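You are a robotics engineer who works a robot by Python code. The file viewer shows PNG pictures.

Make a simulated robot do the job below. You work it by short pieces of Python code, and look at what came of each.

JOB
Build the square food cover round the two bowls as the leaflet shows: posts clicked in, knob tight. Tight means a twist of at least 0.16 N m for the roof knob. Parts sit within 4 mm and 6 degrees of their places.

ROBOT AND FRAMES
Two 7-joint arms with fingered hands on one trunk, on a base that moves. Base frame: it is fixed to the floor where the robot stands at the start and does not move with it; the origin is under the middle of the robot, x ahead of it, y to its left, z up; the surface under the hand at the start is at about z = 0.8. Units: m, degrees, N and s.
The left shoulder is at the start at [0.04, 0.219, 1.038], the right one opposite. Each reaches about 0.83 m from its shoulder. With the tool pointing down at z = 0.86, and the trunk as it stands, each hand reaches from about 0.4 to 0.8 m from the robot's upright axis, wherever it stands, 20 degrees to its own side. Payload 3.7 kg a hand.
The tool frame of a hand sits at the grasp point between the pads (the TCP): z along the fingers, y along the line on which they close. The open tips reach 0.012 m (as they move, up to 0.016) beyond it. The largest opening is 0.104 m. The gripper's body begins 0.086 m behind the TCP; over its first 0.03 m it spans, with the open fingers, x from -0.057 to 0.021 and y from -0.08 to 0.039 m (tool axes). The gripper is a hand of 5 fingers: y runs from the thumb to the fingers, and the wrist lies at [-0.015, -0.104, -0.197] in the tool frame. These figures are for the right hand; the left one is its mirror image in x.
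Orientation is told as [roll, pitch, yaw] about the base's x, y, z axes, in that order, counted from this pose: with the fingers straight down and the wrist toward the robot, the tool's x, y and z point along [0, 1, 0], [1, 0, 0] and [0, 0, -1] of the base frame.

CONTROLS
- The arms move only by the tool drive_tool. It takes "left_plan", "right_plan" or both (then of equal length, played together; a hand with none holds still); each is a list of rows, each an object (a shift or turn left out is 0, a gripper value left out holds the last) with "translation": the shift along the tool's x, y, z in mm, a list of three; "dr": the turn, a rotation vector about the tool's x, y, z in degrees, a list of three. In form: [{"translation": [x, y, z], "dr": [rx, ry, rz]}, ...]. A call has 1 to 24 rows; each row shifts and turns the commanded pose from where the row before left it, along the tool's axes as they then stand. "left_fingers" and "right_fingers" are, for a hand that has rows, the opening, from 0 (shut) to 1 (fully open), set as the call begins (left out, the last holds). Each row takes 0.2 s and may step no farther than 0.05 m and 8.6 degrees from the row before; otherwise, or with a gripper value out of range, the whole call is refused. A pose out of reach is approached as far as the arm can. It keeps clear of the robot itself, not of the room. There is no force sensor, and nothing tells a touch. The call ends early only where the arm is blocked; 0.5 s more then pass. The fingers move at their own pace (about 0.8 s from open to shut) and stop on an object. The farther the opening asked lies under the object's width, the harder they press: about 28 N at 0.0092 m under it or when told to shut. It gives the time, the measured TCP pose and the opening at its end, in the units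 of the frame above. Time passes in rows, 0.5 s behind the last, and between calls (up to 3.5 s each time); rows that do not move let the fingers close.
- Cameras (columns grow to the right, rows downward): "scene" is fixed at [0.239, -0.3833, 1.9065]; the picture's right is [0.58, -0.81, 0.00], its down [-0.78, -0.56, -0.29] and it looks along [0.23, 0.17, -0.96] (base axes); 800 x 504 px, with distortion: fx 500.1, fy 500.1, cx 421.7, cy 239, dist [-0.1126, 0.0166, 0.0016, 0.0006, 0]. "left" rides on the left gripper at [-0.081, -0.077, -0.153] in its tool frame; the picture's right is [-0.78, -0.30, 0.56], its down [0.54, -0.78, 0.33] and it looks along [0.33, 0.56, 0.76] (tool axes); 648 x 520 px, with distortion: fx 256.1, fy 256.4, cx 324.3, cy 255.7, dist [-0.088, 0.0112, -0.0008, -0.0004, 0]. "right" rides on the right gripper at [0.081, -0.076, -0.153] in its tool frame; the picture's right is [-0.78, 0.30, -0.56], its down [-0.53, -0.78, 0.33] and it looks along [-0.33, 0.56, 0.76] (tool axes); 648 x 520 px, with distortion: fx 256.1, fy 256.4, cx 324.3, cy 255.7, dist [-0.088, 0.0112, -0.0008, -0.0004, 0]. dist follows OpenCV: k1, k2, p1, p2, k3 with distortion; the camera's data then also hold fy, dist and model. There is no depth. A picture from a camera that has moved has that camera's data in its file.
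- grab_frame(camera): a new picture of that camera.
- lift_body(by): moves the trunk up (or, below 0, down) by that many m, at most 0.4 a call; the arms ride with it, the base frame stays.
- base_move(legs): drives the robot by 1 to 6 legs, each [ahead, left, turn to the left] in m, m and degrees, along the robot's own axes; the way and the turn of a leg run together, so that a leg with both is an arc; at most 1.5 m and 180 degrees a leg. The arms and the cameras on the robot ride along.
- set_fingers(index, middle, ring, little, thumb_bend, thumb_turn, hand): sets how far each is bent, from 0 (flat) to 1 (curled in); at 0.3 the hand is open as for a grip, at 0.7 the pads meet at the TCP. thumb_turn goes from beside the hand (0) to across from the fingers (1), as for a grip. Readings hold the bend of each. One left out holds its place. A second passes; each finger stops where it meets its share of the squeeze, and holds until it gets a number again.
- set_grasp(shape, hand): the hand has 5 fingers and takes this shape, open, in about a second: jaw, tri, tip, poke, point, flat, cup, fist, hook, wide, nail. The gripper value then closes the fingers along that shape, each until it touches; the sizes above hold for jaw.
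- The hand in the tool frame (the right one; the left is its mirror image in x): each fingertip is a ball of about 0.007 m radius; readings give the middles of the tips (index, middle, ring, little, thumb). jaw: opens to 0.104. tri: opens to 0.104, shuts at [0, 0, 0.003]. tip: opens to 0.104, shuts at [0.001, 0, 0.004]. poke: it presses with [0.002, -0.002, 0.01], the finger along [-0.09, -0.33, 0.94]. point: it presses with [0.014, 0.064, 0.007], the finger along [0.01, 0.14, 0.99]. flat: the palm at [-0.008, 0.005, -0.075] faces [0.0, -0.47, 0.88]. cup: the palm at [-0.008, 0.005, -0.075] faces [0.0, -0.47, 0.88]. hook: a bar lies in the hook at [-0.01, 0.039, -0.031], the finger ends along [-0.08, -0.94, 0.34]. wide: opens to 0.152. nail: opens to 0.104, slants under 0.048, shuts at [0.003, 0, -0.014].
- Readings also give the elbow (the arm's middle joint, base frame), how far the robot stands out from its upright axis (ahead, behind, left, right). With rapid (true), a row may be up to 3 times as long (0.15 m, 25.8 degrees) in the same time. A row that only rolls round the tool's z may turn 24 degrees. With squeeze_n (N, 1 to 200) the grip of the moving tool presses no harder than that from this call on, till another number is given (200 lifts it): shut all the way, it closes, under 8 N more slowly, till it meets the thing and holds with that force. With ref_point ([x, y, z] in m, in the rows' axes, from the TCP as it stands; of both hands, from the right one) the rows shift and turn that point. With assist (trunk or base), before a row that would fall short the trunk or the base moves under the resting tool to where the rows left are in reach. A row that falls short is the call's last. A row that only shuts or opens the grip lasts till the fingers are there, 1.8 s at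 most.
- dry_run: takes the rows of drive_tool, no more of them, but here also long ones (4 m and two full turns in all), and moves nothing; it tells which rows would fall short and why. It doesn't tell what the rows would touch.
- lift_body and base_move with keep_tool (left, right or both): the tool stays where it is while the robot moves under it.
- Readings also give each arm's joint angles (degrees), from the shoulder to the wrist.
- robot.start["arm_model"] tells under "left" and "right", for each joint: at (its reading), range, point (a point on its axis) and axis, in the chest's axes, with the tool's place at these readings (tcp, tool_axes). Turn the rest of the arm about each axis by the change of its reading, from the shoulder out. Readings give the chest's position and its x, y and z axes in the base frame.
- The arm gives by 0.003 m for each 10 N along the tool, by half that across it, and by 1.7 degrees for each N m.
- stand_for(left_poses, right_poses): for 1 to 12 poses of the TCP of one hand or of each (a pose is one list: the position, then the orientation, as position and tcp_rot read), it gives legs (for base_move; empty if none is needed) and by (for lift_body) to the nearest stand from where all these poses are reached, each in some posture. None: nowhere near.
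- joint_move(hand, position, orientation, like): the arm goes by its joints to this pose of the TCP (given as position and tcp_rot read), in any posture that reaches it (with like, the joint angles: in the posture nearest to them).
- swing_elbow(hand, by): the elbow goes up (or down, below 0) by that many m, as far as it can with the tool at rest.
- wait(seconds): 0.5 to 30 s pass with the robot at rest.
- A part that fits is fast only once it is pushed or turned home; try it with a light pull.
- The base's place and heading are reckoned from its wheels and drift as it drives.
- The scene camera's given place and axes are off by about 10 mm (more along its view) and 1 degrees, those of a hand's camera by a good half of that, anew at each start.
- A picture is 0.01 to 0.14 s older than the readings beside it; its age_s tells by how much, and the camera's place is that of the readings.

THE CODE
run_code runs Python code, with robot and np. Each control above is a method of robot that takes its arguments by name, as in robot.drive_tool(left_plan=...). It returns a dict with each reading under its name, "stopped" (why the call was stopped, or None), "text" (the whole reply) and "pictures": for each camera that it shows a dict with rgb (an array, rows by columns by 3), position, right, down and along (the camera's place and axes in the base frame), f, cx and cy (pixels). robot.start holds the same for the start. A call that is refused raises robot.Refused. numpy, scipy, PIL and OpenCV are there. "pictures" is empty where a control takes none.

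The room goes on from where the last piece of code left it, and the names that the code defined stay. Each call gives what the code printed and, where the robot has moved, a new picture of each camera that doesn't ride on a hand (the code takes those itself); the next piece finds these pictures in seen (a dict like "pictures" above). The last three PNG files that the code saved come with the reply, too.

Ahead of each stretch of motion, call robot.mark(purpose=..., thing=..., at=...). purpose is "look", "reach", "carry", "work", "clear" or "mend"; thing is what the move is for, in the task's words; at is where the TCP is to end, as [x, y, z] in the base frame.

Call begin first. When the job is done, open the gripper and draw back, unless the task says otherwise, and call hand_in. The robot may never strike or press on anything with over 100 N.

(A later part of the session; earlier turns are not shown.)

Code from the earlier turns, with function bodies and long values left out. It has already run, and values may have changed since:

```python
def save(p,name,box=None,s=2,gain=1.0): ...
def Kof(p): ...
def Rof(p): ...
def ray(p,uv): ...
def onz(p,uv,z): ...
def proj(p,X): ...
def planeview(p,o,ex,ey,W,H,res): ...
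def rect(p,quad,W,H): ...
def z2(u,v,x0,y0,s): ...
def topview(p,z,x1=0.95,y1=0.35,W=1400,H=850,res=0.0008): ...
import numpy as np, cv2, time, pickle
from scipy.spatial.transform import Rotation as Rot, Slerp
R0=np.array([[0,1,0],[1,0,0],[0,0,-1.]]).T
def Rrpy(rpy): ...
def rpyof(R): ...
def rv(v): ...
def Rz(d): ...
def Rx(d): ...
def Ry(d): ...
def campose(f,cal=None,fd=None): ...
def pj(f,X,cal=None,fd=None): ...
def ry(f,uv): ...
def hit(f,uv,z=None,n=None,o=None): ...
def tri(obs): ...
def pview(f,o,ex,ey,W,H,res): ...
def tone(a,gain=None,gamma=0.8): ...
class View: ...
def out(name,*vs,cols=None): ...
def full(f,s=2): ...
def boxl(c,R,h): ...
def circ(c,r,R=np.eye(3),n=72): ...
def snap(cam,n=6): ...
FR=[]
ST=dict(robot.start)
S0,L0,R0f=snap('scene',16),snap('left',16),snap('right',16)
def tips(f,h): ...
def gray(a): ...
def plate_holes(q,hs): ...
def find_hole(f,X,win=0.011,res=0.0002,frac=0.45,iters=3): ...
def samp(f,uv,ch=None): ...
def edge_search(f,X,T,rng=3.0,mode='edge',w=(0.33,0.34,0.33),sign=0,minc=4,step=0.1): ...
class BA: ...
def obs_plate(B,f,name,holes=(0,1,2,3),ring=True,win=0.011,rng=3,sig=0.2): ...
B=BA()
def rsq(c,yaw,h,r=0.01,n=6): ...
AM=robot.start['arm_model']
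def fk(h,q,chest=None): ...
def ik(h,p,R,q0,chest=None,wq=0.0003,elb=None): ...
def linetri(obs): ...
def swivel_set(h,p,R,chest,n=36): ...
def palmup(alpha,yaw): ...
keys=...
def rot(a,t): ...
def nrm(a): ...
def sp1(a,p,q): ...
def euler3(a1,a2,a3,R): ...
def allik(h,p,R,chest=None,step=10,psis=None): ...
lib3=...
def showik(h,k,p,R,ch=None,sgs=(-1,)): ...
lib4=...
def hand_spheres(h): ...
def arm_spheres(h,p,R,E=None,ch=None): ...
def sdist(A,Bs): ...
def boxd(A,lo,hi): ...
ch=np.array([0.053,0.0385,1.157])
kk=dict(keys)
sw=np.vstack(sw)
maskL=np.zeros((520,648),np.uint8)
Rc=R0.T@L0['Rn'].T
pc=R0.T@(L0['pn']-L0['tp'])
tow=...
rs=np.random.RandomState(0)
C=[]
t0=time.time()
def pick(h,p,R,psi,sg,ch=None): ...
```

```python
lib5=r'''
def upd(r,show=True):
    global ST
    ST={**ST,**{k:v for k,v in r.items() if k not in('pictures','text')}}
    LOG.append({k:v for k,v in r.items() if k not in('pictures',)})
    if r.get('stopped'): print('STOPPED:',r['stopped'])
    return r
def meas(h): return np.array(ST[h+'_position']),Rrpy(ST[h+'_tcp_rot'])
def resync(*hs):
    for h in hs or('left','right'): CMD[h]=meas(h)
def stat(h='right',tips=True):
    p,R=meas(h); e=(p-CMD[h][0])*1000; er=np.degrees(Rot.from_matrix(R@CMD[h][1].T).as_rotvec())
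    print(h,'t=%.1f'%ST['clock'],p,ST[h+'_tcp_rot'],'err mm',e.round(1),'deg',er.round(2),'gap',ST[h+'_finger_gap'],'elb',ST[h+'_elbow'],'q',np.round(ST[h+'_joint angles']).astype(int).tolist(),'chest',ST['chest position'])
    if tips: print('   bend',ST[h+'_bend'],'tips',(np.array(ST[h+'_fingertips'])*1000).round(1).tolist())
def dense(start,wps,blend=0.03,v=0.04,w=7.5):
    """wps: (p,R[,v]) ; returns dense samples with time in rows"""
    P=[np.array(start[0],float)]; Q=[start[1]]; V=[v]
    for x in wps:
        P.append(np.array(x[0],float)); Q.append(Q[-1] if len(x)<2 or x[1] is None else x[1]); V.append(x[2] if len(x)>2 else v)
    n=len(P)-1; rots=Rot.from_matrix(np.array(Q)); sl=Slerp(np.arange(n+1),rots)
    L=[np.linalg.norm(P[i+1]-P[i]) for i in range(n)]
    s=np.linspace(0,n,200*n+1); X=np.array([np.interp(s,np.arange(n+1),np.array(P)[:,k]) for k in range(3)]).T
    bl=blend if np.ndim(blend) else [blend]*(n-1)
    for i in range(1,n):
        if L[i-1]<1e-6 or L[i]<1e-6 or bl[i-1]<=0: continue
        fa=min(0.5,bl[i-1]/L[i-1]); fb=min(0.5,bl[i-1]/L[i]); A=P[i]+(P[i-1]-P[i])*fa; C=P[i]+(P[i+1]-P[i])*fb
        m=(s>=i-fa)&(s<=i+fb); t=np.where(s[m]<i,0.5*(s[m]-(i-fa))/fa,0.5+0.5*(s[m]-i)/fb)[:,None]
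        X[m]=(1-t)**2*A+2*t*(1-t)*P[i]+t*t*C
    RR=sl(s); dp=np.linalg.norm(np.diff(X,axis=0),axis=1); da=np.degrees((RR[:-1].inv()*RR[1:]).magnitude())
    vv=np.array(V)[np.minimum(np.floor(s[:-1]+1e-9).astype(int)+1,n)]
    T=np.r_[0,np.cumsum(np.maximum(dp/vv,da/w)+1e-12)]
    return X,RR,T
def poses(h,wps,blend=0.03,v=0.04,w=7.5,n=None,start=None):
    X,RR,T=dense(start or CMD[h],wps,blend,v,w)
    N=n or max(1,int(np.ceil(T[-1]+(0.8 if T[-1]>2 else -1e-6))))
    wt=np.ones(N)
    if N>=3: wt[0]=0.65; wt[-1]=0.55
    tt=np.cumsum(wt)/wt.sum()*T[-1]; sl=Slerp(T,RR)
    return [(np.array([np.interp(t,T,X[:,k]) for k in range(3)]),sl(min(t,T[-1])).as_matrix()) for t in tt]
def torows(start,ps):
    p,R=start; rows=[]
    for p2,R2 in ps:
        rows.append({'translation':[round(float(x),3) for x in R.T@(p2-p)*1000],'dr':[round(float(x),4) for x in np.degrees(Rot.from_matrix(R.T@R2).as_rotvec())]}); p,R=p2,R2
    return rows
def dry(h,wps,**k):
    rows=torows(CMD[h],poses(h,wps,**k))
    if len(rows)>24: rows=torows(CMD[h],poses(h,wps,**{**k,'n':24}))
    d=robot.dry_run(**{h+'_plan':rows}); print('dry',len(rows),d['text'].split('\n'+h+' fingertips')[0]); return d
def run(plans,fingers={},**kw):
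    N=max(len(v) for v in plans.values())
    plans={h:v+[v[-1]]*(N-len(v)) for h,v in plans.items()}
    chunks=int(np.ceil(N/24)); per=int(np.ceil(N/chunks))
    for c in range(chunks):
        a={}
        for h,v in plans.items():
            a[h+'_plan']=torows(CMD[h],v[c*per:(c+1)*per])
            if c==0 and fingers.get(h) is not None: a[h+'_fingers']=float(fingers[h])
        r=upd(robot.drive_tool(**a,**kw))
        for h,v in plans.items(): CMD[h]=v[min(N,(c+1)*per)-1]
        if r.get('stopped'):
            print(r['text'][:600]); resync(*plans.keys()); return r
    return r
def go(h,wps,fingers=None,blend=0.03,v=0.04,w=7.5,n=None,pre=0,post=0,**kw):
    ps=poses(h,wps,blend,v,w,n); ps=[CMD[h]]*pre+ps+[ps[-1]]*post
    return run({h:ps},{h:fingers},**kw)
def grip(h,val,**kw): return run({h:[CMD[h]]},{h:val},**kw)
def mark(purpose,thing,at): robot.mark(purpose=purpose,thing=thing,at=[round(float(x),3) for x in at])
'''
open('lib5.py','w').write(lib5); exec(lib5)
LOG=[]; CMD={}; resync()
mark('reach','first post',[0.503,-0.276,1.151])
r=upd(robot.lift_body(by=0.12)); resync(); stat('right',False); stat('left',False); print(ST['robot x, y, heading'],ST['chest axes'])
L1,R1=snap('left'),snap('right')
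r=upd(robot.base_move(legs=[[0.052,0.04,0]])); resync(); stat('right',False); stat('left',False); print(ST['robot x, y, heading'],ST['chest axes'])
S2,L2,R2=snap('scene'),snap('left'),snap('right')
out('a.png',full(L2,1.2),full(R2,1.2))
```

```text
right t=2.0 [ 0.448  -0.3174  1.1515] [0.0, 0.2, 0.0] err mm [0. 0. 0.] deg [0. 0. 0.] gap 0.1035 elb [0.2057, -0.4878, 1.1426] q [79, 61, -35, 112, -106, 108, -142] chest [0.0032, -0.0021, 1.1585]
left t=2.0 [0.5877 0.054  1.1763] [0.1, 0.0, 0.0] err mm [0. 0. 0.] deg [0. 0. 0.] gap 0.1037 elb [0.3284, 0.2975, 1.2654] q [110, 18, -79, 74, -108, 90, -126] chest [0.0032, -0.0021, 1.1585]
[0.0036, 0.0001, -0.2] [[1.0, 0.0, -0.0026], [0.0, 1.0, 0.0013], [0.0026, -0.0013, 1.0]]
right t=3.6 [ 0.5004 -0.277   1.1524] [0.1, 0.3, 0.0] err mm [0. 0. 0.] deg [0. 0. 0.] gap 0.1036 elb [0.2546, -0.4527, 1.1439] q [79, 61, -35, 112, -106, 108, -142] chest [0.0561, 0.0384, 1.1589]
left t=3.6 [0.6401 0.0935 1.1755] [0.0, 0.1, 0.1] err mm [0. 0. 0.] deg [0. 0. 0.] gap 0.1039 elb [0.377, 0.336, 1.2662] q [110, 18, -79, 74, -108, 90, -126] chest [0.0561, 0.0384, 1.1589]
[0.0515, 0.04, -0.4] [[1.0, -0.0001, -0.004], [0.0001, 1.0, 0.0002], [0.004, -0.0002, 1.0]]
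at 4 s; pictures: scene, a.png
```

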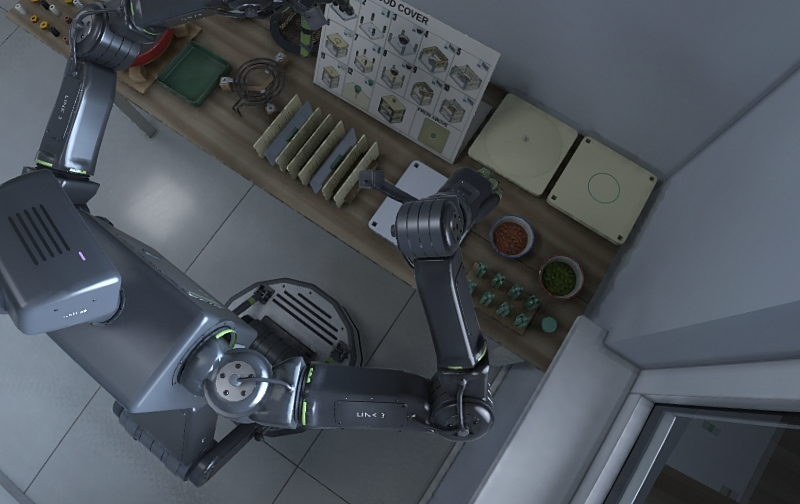

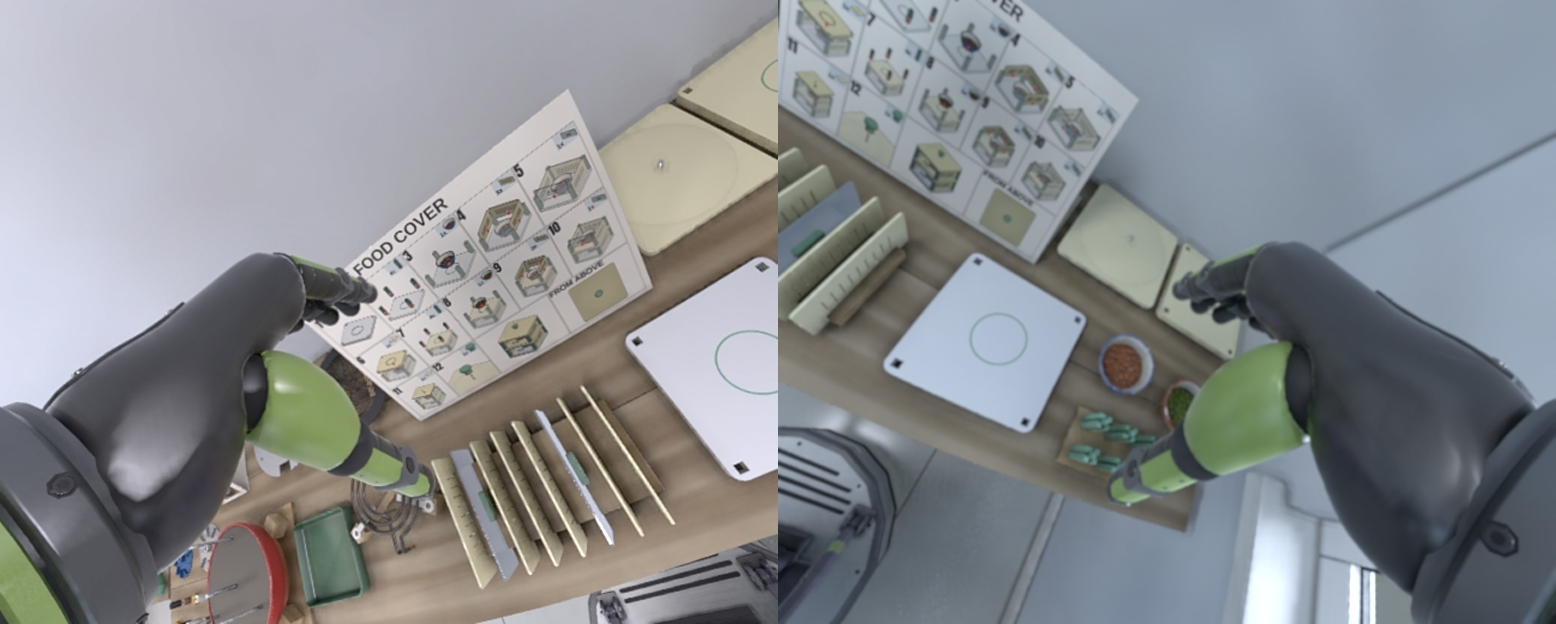

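```python
ch=np.array(ST['chest position']); sw=[]
for k in['postA','hFL','hNL']:
  for dz in(0,0.05):
    p,R=keys[k]; p=np.array(p)+[0,0,dz]
    for x in allik('right',p,R,ch,psis=[50,80,110]):
        if x[3][5]<0 and x[3][2]<100: sw.append(arm_spheres('right',p,R,x[2],ch))
for p in([0.56,-0.093,0.93],[0.558,-0.18,0.87]): sw.append(arm_spheres('right',p,Rrpy([0,0,0])))
a=np.array(ST['right_joint angles']); b=pick('right',[0.48,-0.34,1.02],Rrpy([0,0,2]),110,-1,ch)[3]
for t in np.linspace(0,1,15):
    T=fk('right',a+(b-a)*t,ch); sw.append(arm_spheres('right',T[0],T[1],T[2][3],ch))
sw=np.vstack(sw)
tow=np.array([[0.558+a,-0.18+b_,z] for a in(-0.1,0,0.1) for b_ in(-0.1,0,0.1) for z in(0.82,0.96)]+[[0.47,-0.35,0.85],[0.47,-0.35,0.95]])
C=[];t0=time.time()
while time.time()-t0<25:
    rpy=rs.uniform([-60,-50,-50],[10,30,20]); R=Rrpy(rpy); cam=rs.uniform([0.38,0.03,0.93],[0.62,0.2,1.12]); p=cam-R@pc
    f=dict(L0,pn=cam,Rn=(R@Rc).T,fd=None); u=pj(f,tow)
    if u.min()<25 or u[:,0].max()>623 or u[:,1].max()>495: continue
    if maskL[u[:,1].astype(int),u[:,0].astype(int)].any(): continue
    A=arm_spheres('left',p,R)
    if sdist(A,sw)<0.03 or boxd(A,[0.45,-0.02,0.8],[0.63,0.26,0.885])<0.025 or (A[:,0]+A[:,3]-(A[:,2]-0.81)*0.5).max()>0.67: continue
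    s=[x for x in allik('left',p,R,ch,psis=[50,70,90]) if x[3][5]>0 and x[3][6]<0 and x[0]>10]
    if s: C.append((np.linalg.norm(cam-[0.558,-0.18,0.85]),np.degrees(Rot.from_matrix(R@R0.T).magnitude()),p,rpy,cam,max(s,key=lambda t:t[0])))
print(len(C))
C.sort(key=lambda c:c[0]+c[1]*0.0005+0.3*c[4][2])
for c in C[:8]: print(round(c[0],3),round(c[1]),c[2].round(3),c[3].round(0),c[4].round(3),round(c[5][0]),c[5][1],c[5][3].round(0))
```

```text
294
0.357 56 [ 0.629 -0.007  0.929] [-51.   1. -24.] [0.588 0.084 1.089] 13 50 [  56.   18.  -50.   69.  -93.   53. -159.]
0.376 65 [0.563 0.02  0.959] [-57. -32.  -4.] [0.424 0.111 1.047] 29 90 [ 68.  43. -96. 109. 135.  26. -19.]
0.37 49 [0.584 0.014 0.947] [-43.  -9. -19.] [0.502 0.087 1.1  ] 47 90 [  79.   37.  -93.   97. -109.   21. -119.]
0.371 57 [0.592 0.009 0.963] [-50. -21. -11.] [0.478 0.097 1.083] 36 50 [  41.   29.  -47.  101. -128.   33. -134.]
0.368 52 [0.601 0.004 0.945] [-44.   2. -29.] [0.562 0.078 1.113] 16 70 [  69.   26.  -70.   77.  -83.   49. -156.]
0.38 54 [0.554 0.022 0.945] [-49. -15. -10.] [0.452 0.103 1.081] 31 50 [  37.   32.  -46.  109. -133.   40. -126.]
0.372 54 [ 0.613 -0.001  0.967] [-44. -15. -22.] [0.522 0.087 1.107] 26 90 [  80.   33.  -92.   89.  -87.   15. -146.]
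0.377 43 [0.58  0.03  0.959] [-29. -13. -27.] [0.479 0.082 1.11 ] 43 90 [  83.   38.  -92.  101. -112.   29. -128.]
at 4 s; pictures: none, as the robot has not moved
```

```python
sw1=sw.copy(); sw=[sw1]
for k,(p,R) in kk.items():
    for x in allik('right',np.array(p),R,ch,psis=[50,80,110]):
        if x[3][5]<0 and x[3][2]<100: sw.append(arm_spheres('right',p,R,x[2],ch))
sw=np.vstack(sw); sw=sw[sw[:,1]>-0.25]
tow=np.array([[0.558+a,-0.18+b_,z] for a in(-0.1,0,0.1) for b_ in(-0.1,0,0.1) for z in(0.82,0.92,1.03)])
def ev(rpy,cam):
    R=Rrpy(rpy); p=cam-R@pc
    f=dict(L0,pn=cam,Rn=(R@Rc).T,fd=None); u=pj(f,tow)
    if u.min()<15 or u[:,0].max()>633 or u[:,1].max()>505: return
    if maskL[u[:,1].astype(int),u[:,0].astype(int)].any(): return
    A=arm_spheres('left',p,R)
    if boxd(A,[0.385,-1,0.7],[1,1,0.81])<0.03 or boxd(A,[0.45,-0.02,0.8],[0.63,0.26,0.96])<0.025 or boxd(A,[-0.1,-0.12,0.7],[0.19,0.2,1.3])<0.03 or sdist(A,sw)<0.03: return
    s=[x for x in allik('left',p,R,ch,psis=[20,40,60,80]) if x[3][5]>0 and x[3][6]<0 and x[0]>8]
    if s:
        d=np.linalg.norm(cam-[0.558,-0.18,0.88]); an=np.degrees(Rot.from_matrix(R@R0.T).magnitude())
        return (d+an*0.0003,d,an,p,rpy,cam,max(s,key=lambda t:t[0]))
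pop=[ev(np.array(a,float),np.array(b)) for a,b in[([-89,35,-12],[0.367,0.214,1.051]),([-57,0,-25],[0.285,0.235,1.059]),([-59,0,-34],[0.322,0.279,1.089]),([-75,46,0],[0.396,0.298,1.1]),([-69,2,-27],[0.297,0.286,1.049])]]
pop=[c for c in pop if c]; t0=time.time()
while time.time()-t0<45:
    c=pop[rs.randint(min(len(pop),8))]; e=ev(c[4]+rs.randn(3)*7,c[5]+rs.randn(3)*0.015)
    if e: pop.append(e); pop.sort(key=lambda c:c[0])
for c in pop[:5]: print(round(c[1],3),round(c[2]),c[3].round(3),c[4].round(0),c[5].round(3),round(c[6][0]),c[6][1],c[6][2].round(2),c[6][3].round(0))
```

```text
0.384 125 [ 0.356 -0.028  0.928] [-135.   57.  -36.] [0.388 0.154 0.966] 16 20 [0.07 0.37 0.86] [  -8.   22.  -32.  128. -118.   43.  -69.]
0.384 130 [ 0.361 -0.028  0.929] [-144.   62.  -42.] [0.39  0.156 0.961] 15 20 [0.07 0.37 0.86] [  -8.   22.  -33.  129. -122.   44.  -58.]
0.385 126 [ 0.354 -0.025  0.925] [-136.   58.  -38.] [0.388 0.156 0.962] 16 20 [0.06 0.37 0.86] [  -9.   22.  -31.  128. -116.   44.  -70.]
0.386 126 [ 0.356 -0.022  0.922] [-136.   54.  -39.] [0.392 0.16  0.953] 19 20 [0.06 0.36 0.86] [ -10.   21.  -30.  125. -108.   42.  -81.]
0.386 124 [ 0.354 -0.026  0.929] [-133.   54.  -36.] [0.387 0.156 0.965] 17 20 [0.06 0.37 0.86] [  -9.   22.  -32.  127. -113.   42.  -76.]
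at 4 s; pictures: none, as the robot has not moved
```

```python
def ev2(rpy,cam):
    if cam[2]<0.985: return
    e=ev(rpy,cam)
    if e is None: return
    s=[x for x in allik('left',e[3],Rrpy(rpy),ch,psis=[20,40,60,80]) if x[3][5]>0 and x[3][6]<0 and x[0]>12]
    return e if len(s)>=3 else None
pop2=[]; t0=time.time()
while time.time()-t0<30:
    c=pop2[rs.randint(min(len(pop2),6))] if pop2 else pop[rs.randint(len(pop))]
    e=ev2(c[4]+rs.randn(3)*7,c[5]+rs.randn(3)*0.015)
    if e: pop2.append(e); pop2.sort(key=lambda c:c[0])
for c in pop2[:4]: print(round(c[1],3),round(c[2]),c[3].round(3),c[4].round(0),c[5].round(3),round(c[6][0]),c[6][1],c[6][2].round(2),c[6][3].round(0))
c=pop2[0]; LPp,LPR=c[3],Rrpy(c[4])
sl=Slerp([0,1],Rot.from_matrix([CMD['left'][1],LPR]))
wl=[(np.array([0.47,0.04,1.06]),sl(0.6).as_matrix()),(LPp,LPR)]
dry('left',wl,blend=0.1)
ps=poses('left',wl,blend=0.1)
Ar=arm_spheres('right',*meas('right'),np.array(ST['right_elbow']))
for p,R in ps[::2]:
    A=arm_spheres('left',p,R); s=[x for x in allik('left',p,R,ch,step=20) if x[3][5]>0 and x[3][2]<100]
    print(p.round(3),'right %.3f rack %.3f'%(sdist(A,Ar),boxd(A,[0.45,-0.02,0.8],[0.63,0.26,0.885])),[(int(x[1]),int(x[3][5]),int(x[3][6])) for x in s])
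```

```text
0.397 114 [ 0.347 -0.024  0.934] [-116.   41.  -26.] [0.373 0.154 0.988] 18 20 [0.06 0.37 0.86] [ -10.   21.  -30.  126. -109.   41.  -97.]
0.4 111 [ 0.353 -0.02   0.927] [-112.   39.  -22.] [0.372 0.157 0.989] 18 20 [0.06 0.36 0.86] [ -10.   21.  -29.  126. -111.   41. -100.]
0.401 111 [ 0.347 -0.018  0.923] [-112.   42.  -22.] [0.37  0.158 0.987] 17 20 [0.05 0.37 0.86] [ -11.   22.  -29.  127. -113.   42.  -97.]
0.403 110 [ 0.349 -0.018  0.926] [-111.   36.  -22.] [0.368 0.159 0.987] 19 20 [0.06 0.36 0.86] [ -11.   21.  -28.  125. -106.   41. -108.]
dry 16 every row is in reach
[0.628 0.09  1.167] right 0.186 rack 0.266 [(40, 113, -138), (60, 104, -128), (80, 93, -122), (100, 80, -119), (120, 68, -120), (140, 56, -125)]
[0.591 0.078 1.142] right 0.202 rack 0.226 [(40, 113, -121), (60, 101, -113), (80, 87, -108), (100, 73, -108), (120, 59, -111), (140, 46, -119)]
[0.553 0.066 1.117] right 0.224 rack 0.190 [(40, 108, -105), (60, 93, -99), (80, 78, -96), (100, 62, -97), (100, 62, -97), (120, 47, -103), (140, 35, -117)]
[0.517 0.054 1.091] right 0.250 rack 0.153 [(20, 113, -101), (40, 99, -92), (60, 83, -88), (80, 66, -86), (100, 49, -87), (120, 33, -96), (120, 33, -96), (140, 21, -121)]
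[0.482 0.041 1.064] right 0.276 rack 0.117 [(20, 103, -90), (40, 87, -83), (60, 70, -79), (80, 52, -76), (100, 35, -77), (120, 18, -89), (120, 18, -89)]
[0.44  0.023 1.028] right 0.291 rack 0.072 [(0, 105, -95), (20, 89, -85), (40, 72, -77), (60, 55, -70), (80, 37, -64), (100, 19, -55), (120, 3, 8), (120, 3, 8)]
[0.398 0.003 0.987] right 0.298 rack 0.029 [(0, 87, -95), (20, 71, -86), (40, 54, -76), (60, 37, -65), (80, 21, -44), (120, 21, 78)]
[ 0.358 -0.018  0.945] right 0.315 rack 0.036 [(0, 64, -102), (20, 47, -93), (40, 30, -81), (60, 14, -55), (80, 11, 34), (100, 25, 74), (120, 42, 87)]
at 4 s; pictures: scene
```

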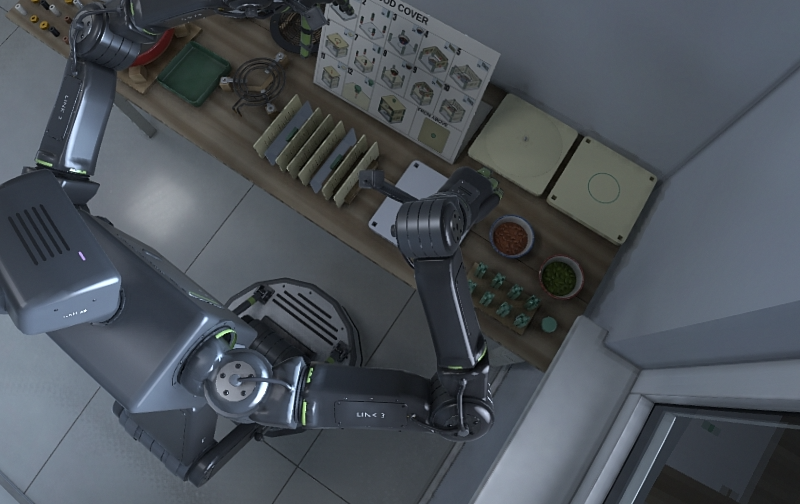

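```python
LPp=np.array([0.345,-0.02,0.935]); LPR=Rrpy([-115,41,-25])
sl=Slerp([0,1],Rot.from_matrix([CMD['left'][1],LPR]))
wl=[(np.array([0.42,0.04,1.06]),sl(0.65).as_matrix()),(LPp,LPR)]
mark('clear','left hand away from the wall rack to its waiting place',LPp)
r=go('left',wl,blend=0.1,w=7.8); stat('left',False); stat('right',False)
S3,L3=snap('scene'),snap('left')
out('a.png',full(L3,2.2))
```

```text
left t=7.8 [ 0.3428 -0.0173  0.9368] [-114.8, 41.0, -25.1] err mm [-2.2  2.7  1.8] deg [ 0.14 -0.06 -0.23] gap 0.1039 elb [0.1781, 0.4712, 0.9421] q [20, 46, -66, 128, -136, 10, -53] chest [0.0512, 0.0381, 1.1595]
right t=7.8 [ 0.4987 -0.2779  1.152 ] [0.2, 0.2, 0.0] err mm [-1.7 -0.9 -0.4] deg [ 0.1 -0.1 -0. ] gap 0.1036 elb [0.2586, -0.4495, 1.1437] q [79, 60, -35, 112, -107, 108, -142] chest [0.0512, 0.0381, 1.1595]
at 8 s; pictures: scene, a.png
```

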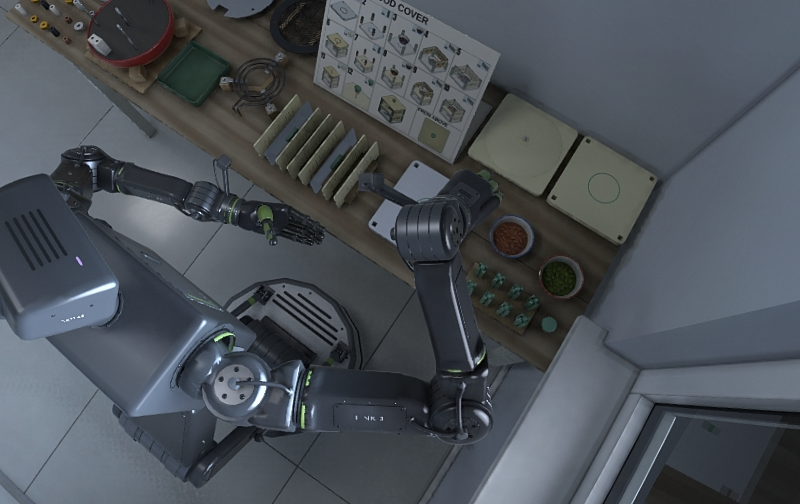

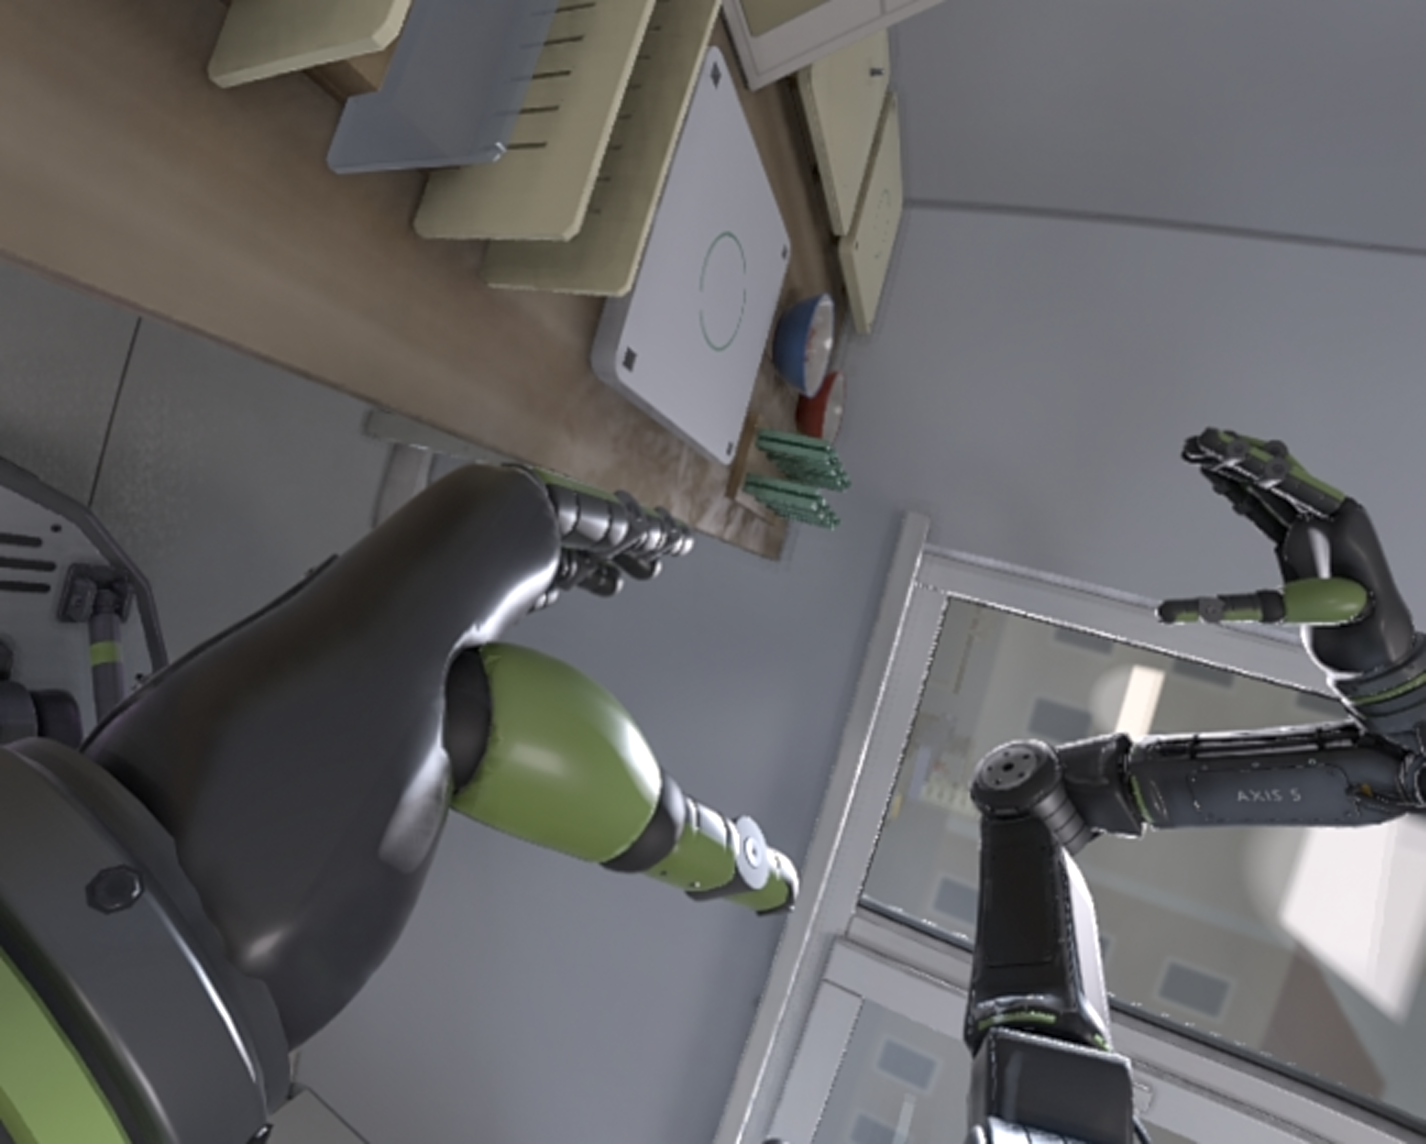

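```python
lib6=r'''
def leafX(q,ab):
    R=Rz(q[3])@Ry(q[4]); ab=np.asarray(ab,float).reshape(-1,2)
    return q[:3]+np.c_[0*ab[:,0],ab[:,0],ab[:,1]]@R.T
def leafimg(f,q,res=0.001):
    R=Rz(q[3])@Ry(q[4]); return gray(pview(f,q[:3],R[:,1],R[:,2],440,330,res))
def obs_leaf(B,f,rng=5,sig=0.25,mincc=0.9):
    q=B.P['leaf']; I=leafimg(f,q); n=0; U=[];AB=[]
    def prep(a): 
        a=cv2.GaussianBlur(a,(0,0),1.8); return (a-cv2.GaussianBlur(a,(0,0),8)).astype(np.float32)
    I=prep(I); T=prep(LEAFREF); hw=22
    for (a,b) in LEAFPTS:
        u=pj(f,leafX(q,np.array([[a-hw,b-hw],[a+hw,b-hw],[a-hw,b+hw],[a+hw,b+hw]])*0.001))
        if u.min()<2 or u[:,0].max()>f['img'].shape[1]-3 or u[:,1].max()>f['img'].shape[0]-3: continue
        if min(a,b)-hw-rng<0: continue
        C=cv2.matchTemplate(I[b-hw-rng:b+hw+rng+1,a-hw-rng:a+hw+rng+1],T[b-hw:b+hw+1,a-hw:a+hw+1],cv2.TM_CCOEFF_NORMED)
        j,i=np.unravel_index(np.argmax(C),C.shape)
        if C[j,i]<mincc or i in(0,C.shape[1]-1) or j in(0,C.shape[0]-1): continue
        dx=0.5*(C[j,i-1]-C[j,i+1])/(C[j,i-1]-2*C[j,i]+C[j,i+1]); dy=0.5*(C[j-1,i]-C[j+1,i])/(C[j-1,i]-2*C[j,i]+C[j+1,i])
        U.append(pj(f,leafX(q,np.array([a+i-rng+dx,b+j-rng+dy])*0.001))[0]); AB.append((a,b))
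    for ab,u in zip(AB,U):
        k='lp%d_%d'%ab
        if k not in B.P: B.add(k,np.array(ab)*0.001,[0.003,0.003])
        B.ob('leaf#'+k,f,['leaf',k],leafX,u,None,sig)
    return len(U)
'''
open('lib6.py','w').write(lib6); exec(lib6)
B.add('leaf',[0.6998,-0.1559,0.812,1.7,30],[0.02,0.0001,0.0001,5,5])
for f in(L1,R1,S2,L2,R2,S3,L3):
    if f['cam']=='scene': continue
    print(f['id'],f['cam'],obs_plate(B,f,'base',win=0.014,rng=4),obs_plate(B,f,'mid',holes=(0,2),win=0.014,ring=False) if f is not L3 else '')
for f in(L0,R0f,L1,R1): B.pri['fd%d'%f['id']]=(np.zeros(6),np.array([0.002,0.002,0.0005,0.0015,0.0015,0.003]))
B.solve(); B.report()
LEAFREF=leafimg(S3,B.P['leaf'])
out('a.png',tone(np.dstack([LEAFREF,leafimg(L2,B.P['leaf']),leafimg(R2,B.P['leaf'])])[::-1,::-1].repeat(2,0).repeat(2,1)))
out('b.png',View(L3,meas('right')[0]+[0,0,0.06],0.28,900).ball(tips(L3,'right')),View(L3,[0.62,-0.35,0.85],0.5,900))
```

```text
3 left [(0, np.float64(10.7)), (1, np.float64(10.6)), (2, np.float64(10.6)), ('ring', 36)] [(0, np.float64(11.8)), (2, np.float64(10.9))]
4 right [(0, np.float64(11.1)), (1, np.float64(10.9)), (2, np.float64(10.5)), (3, np.float64(10.5)), ('ring', 36)] [(2, np.float64(12.4))]
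6 left [(0, np.float64(10.6)), (1, np.float64(10.4)), (2, np.float64(10.6)), ('ring', 24)] [(0, np.float64(11.5))]
7 right [(0, np.float64(10.9)), (1, np.float64(10.7)), (2, np.float64(10.6)), (3, np.float64(10.5)), ('ring', 36)] [(2, np.float64(13.0))]
9 left [('ring', 11)] 
scene [-3.6049 -1.4193 -0.1977] [-0.6448  0.5144  0.3555] +- [4.2 4.4 4.2] [0.22 0.19 0.22]
left [0.1499 3.0441 0.5222] [-0.2815  0.191   0.1251] +- [1.7 2.4 1.8] [0.15 0.17 0.19]
right [-2.0723  1.1735  5.7863] [ 0.0706  0.3394 -0.2977] +- [1.9 1.9 2.3] [0.17 0.14 0.2 ]
(0, 'scene') {'baseh': (6, 0.09), 'midh': (8, 0.12), 'baser': (36, 0.05), 'midr': (36, 0.09)}
(1, 'left') {'baseh': (6, 0.14), 'midh': (4, 0.06), 'baser': (36, 0.06)}
(2, 'right') {'baseh': (8, 0.1), 'midh': (4, 0.02), 'baser': (36, 0.07)}
(3, 'left') {'baseh': (6, 0.06), 'baser': (36, 0.06), 'midh': (4, 0.16)}
(4, 'right') {'baseh': (8, 0.05), 'baser': (36, 0.04), 'midh': (2, 0.04)}
(6, 'left') {'baseh': (6, 0.08), 'baser': (24, 0.05), 'midh': (2, 0.18)}
(7, 'right') {'baseh': (8, 0.13), 'baser': (36, 0.09), 'midh': (2, 0.14)}
(9, 'left') {'baser': (11, 0.52)}
at 8 s; pictures: a.png, b.png
```

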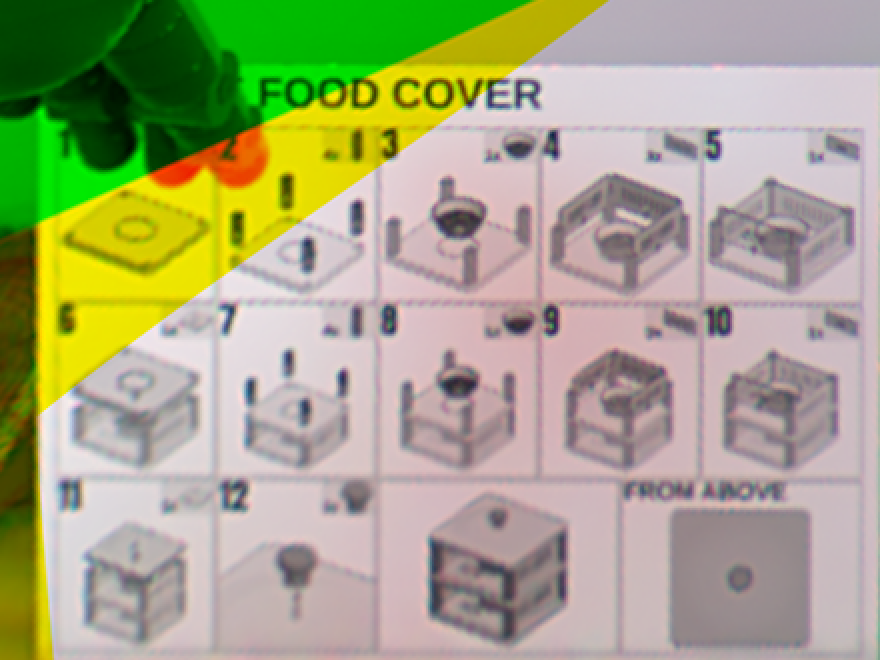

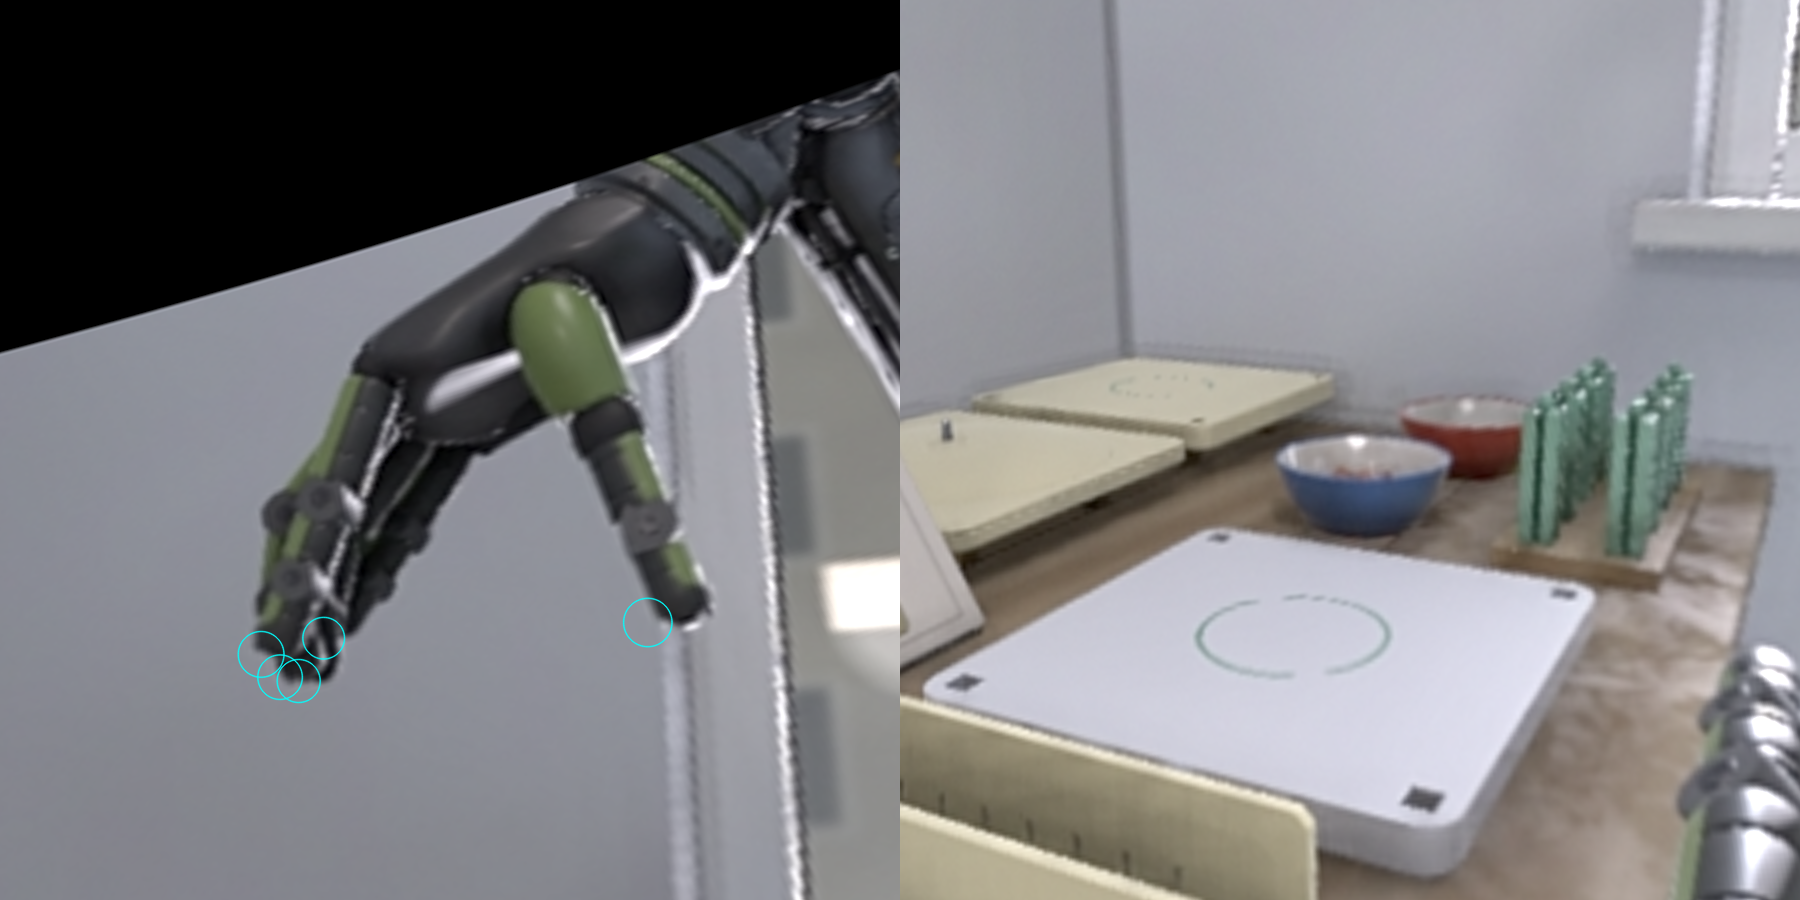

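```python
vv=View(L3,[0.62,-0.35,0.85],0.5,900)
B.obs.pop((L3['id'],'baser'))
for i,(u,v) in enumerate([(963,682),(1219,538),(1423,798),(1564,594)]):
    B.ob('baseh#%d'%i,L3,['base','dims'],lambda q,d,i=i:plate_holes(q,d[0])[i],vv.uv(u-900,v),None,0.3)
B.ob('midh#2',L3,['mid','dims'],lambda q,d:plate_holes(q,d[0])[2],vv.uv(1197-900,420),None,0.4)
B.warm=False; B.solve(verbose=False); B.warm=True
print(obs_plate(B,L3,'base',win=0.013,rng=2))
g=cv2.GaussianBlur(LEAFREF,(0,0),1.8); ev_=cv2.cornerMinEigenVal(g-cv2.GaussianBlur(g,(0,0),8),31)
LEAFPTS=[]
for a in range(30,410,45):
    for b_ in range(30,300,45):
        sub=ev_[b_:b_+30,a:a+30]; j,i=np.unravel_index(np.argmax(sub),sub.shape)
        if sub[j,i]>np.percentile(ev_,45) and a+i<392 and b_+j<280: LEAFPTS.append((a+int(i),b_+int(j)))
print(len(LEAFPTS))
for it in range(2):
    print([obs_leaf(B,f) for f in(S3,L0,R0f,L1,R1,L2,R2,L3)])
    B.solve(iters=4)
B.report(); print(B.P['base'],B.sd['base'],B.P['mid'],B.P['dims'],B.P['leaf'])
for f in FR:
    if 'fd' in f: print(f['id'],f['cam'],(f['fd'][:3]*1000).round(1),np.degrees(f['fd'][3:]).round(2))
```

```text
[(0, np.float64(10.5)), (2, np.float64(10.8)), (3, np.float64(11.3)), ('ring', 30)]
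46
[41, 33, 9, 40, 30, 41, 34, 0]
scene [-2.6187 -2.9229  2.0515] [-0.7225  0.4718  0.1418] +- [2.1 2.3 1.9] [0.12 0.09 0.08]
left [1.624  3.7581 1.1722] [-0.5034  0.0263 -0.0615] +- [0.6 1.2 0.7] [0.07 0.08 0.08]
right [-1.9289  3.1937  8.2787] [ 0.3872  0.131  -0.3922] +- [0.9 1.1 1.1] [0.1  0.09 0.1 ]
[41, 33, 9, 40, 30, 41, 34, 0]
scene [-2.4935 -3.037   2.0981] [-0.7245  0.4653  0.1471] +- [2.1 2.3 1.9] [0.12 0.09 0.08]
left [1.6659 3.7108 1.1387] [-0.5029  0.024  -0.0568] +- [0.6 1.2 0.7] [0.07 0.08 0.08]
right [-1.9414  3.0992  8.3184] [ 0.3815  0.1314 -0.3905] +- [0.9 1.1 1.1] [0.1  0.09 0.1 ]
(0, 'scene') {'baseh': (6, 0.11), 'midh': (8, 0.07), 'baser': (36, 0.08), 'midr': (36, 0.08)}
(1, 'left') {'baseh': (6, 0.13), 'midh': (4, 0.1), 'baser': (36, 0.07), 'leaf': (66, 0.04)}
(2, 'right') {'baseh': (8, 0.17), 'midh': (4, 0.08), 'baser': (36, 0.06), 'leaf': (18, 0.03)}
(3, 'left') {'baseh': (6, 0.04), 'baser': (36, 0.06), 'midh': (4, 0.15), 'leaf': (80, 0.03)}
(4, 'right') {'baseh': (8, 0.1), 'baser': (36, 0.05), 'midh': (2, 0.05), 'leaf': (60, 0.04)}
(6, 'left') {'baseh': (6, 0.09), 'baser': (24, 0.06), 'midh': (2, 0.13), 'leaf': (82, 0.03)}
(7, 'right') {'baseh': (8, 0.15), 'baser': (36, 0.11), 'midh': (2, 0.4), 'leaf': (68, 0.04)}
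(9, 'left') {'baseh': (8, 0.09), 'midh': (2, 0.23), 'baser': (30, 0.09)}
(8, 'scene') {'leaf': (82, 0.03)}
[ 0.5565 -0.1798  0.8212  2.0034] [0.0012 0.0006 0.0006 0.0803] [ 0.8403 -0.4821  0.843   1.889 ] [0.087  0.0371] [ 0.699  -0.1559  0.812   1.7502 30.0325]
1 left [-1.4 -1.9  1.4] [ 0.02 -0.06  0.01]
2 right [-3.4 -1.3  0.2] [ 0.02  0.01 -0.06]
3 left [-0.3 -1.8 -0.1] [-0.04 -0.03 -0.  ]
4 right [-1.9 -0.7 -0. ] [ 0.01  0.   -0.07]
6 left [ 0.1  0.1 -0.3] [ 0.02  0.01 -0.02]
7 right [ 0.1  0.  -0.1] [-0.04 -0.03  0.04]
9 left [-0.1 -0.2  0.1] [-0.06  0.02 -0.07]
at 8 s; pictures: none, as the robot has not moved
```

```python
def post_lines(c,R,H=0.070,w=0.010,g=0.0025,peg=0.010):
    """c = centre of the body's foot"""
    L=[]
    for sx in(-1,1):
        for sy in(-1,1): L.append(np.array([[sx*w,sy*w,0],[sx*w,sy*w,H]]))
    for z in(0,H): L.append(np.array([[w,w,z],[w,-w,z],[-w,-w,z],[-w,w,z],[w,w,z]]))
    L.append(np.array([[0,0,H],[0,0,H+peg]]))
    return [np.array(c)+l@R.T for l in L]
v1=View(L3,[0.49,-0.37,0.85],0.13,800); v2=View(S3,[0.49,-0.42,0.85],0.2,800,up=(1,0,0),sharp=0.5); v3=View(R0f,[0.49,-0.37,0.85],0.14,800,sharp=1.5); v4=View(R2,[0.49,-0.37,0.85],0.14,800,sharp=1.5)
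out('a.png',v1,v2,v3,v4,cols=2)
```

```text
at 8 s; pictures: a.png
```

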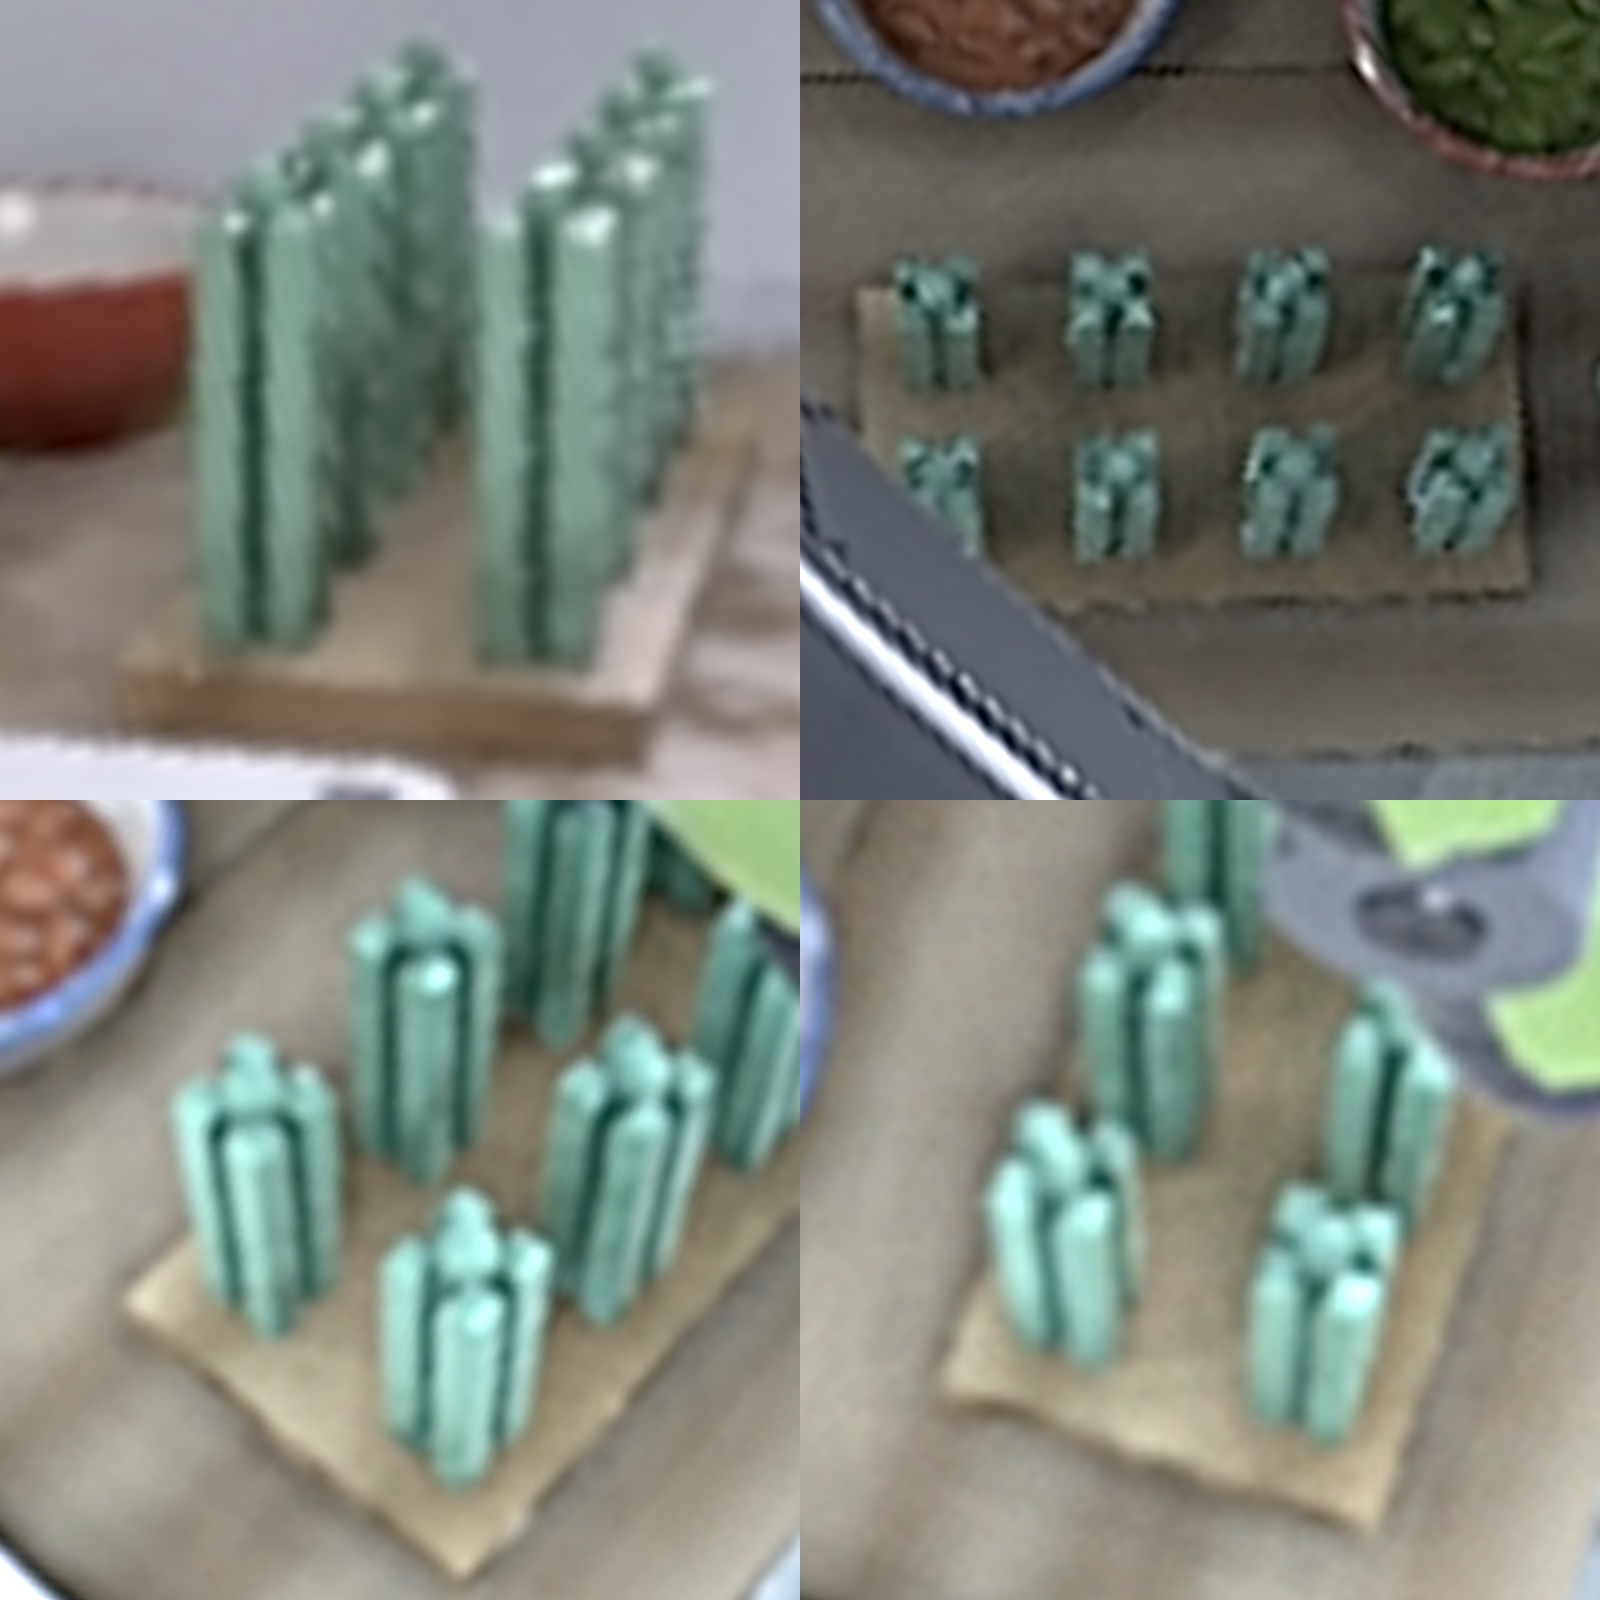

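```python
print('rack corner NL',tri([(L3,v1.uv(652,712)),(R0f,v3.uv(462,775)),(R2,v4.uv(572,725))]))
print('rack corner FL',tri([(L3,v1.uv(118,672)),(R0f,v3.uv(122,502)),(R2,v4.uv(140,590)),(S3,v2.uv(60,290))]))
print('A foot',tri([(L3,v1.uv(590,668)),(R0f,v3.uv(460,690)),(R2,v4.uv(530,648))]))
print('B foot',tri([(L3,v1.uv(312,653)),(R0f,v3.uv(276,540)),(R2,v4.uv(300,572))]))
print('A ribtop',tri([(L3,v1.uv(590,215)),(R0f,v3.uv(470,510)),(R2,v4.uv(550,485))]))
print('B peg',tri([(L3,v1.uv(265,160)),(R0f,v3.uv(252,262)),(R2,v4.uv(252,335)),(S3,v2.uv(133,285))]))
PG=np.array([0.4645,-0.3525,0.8145,2.0,0.045,0.0455])
def postxy(r,c,G=None):
    G=PG if G is None else G
    return G[:3]+Rz(G[3])@np.array([r*G[5],-c*G[4],0])
vs=[View(L3,[0.49,-0.37,0.85],0.13,800),View(S3,[0.49,-0.42,0.85],0.2,800,up=(1,0,0),sharp=0.5),View(R0f,[0.49,-0.37,0.85],0.14,800,sharp=1.5),View(R2,[0.49,-0.37,0.85],0.14,800,sharp=1.5)]
for k,v in enumerate(vs):
    for r_ in(0,1):
        for c_ in range(4 if k else 1): v.lines(post_lines(postxy(r_,c_),Rz(2)))
out('a.png',*vs,cols=2)
```

```text
rack corner NL (array([ 0.4434, -0.3365,  0.8123]), [1.0, 0.8, 0.3])
rack corner FL (array([ 0.527 , -0.3326,  0.8131]), [0.3, 0.4, 0.9, 0.6])
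A foot (array([ 0.4548, -0.3471,  0.8147]), [0.7, 0.5, 1.1])
B foot (array([ 0.4996, -0.3459,  0.8141]), [0.9, 0.7, 1.0])
A ribtop (array([ 0.4563, -0.3499,  0.8865]), [0.7, 1.1, 1.3])
B peg (array([ 0.5086, -0.3551,  0.8921]), [0.6, 0.5, 1.4, 1.3])
at 8 s; pictures: a.png
```

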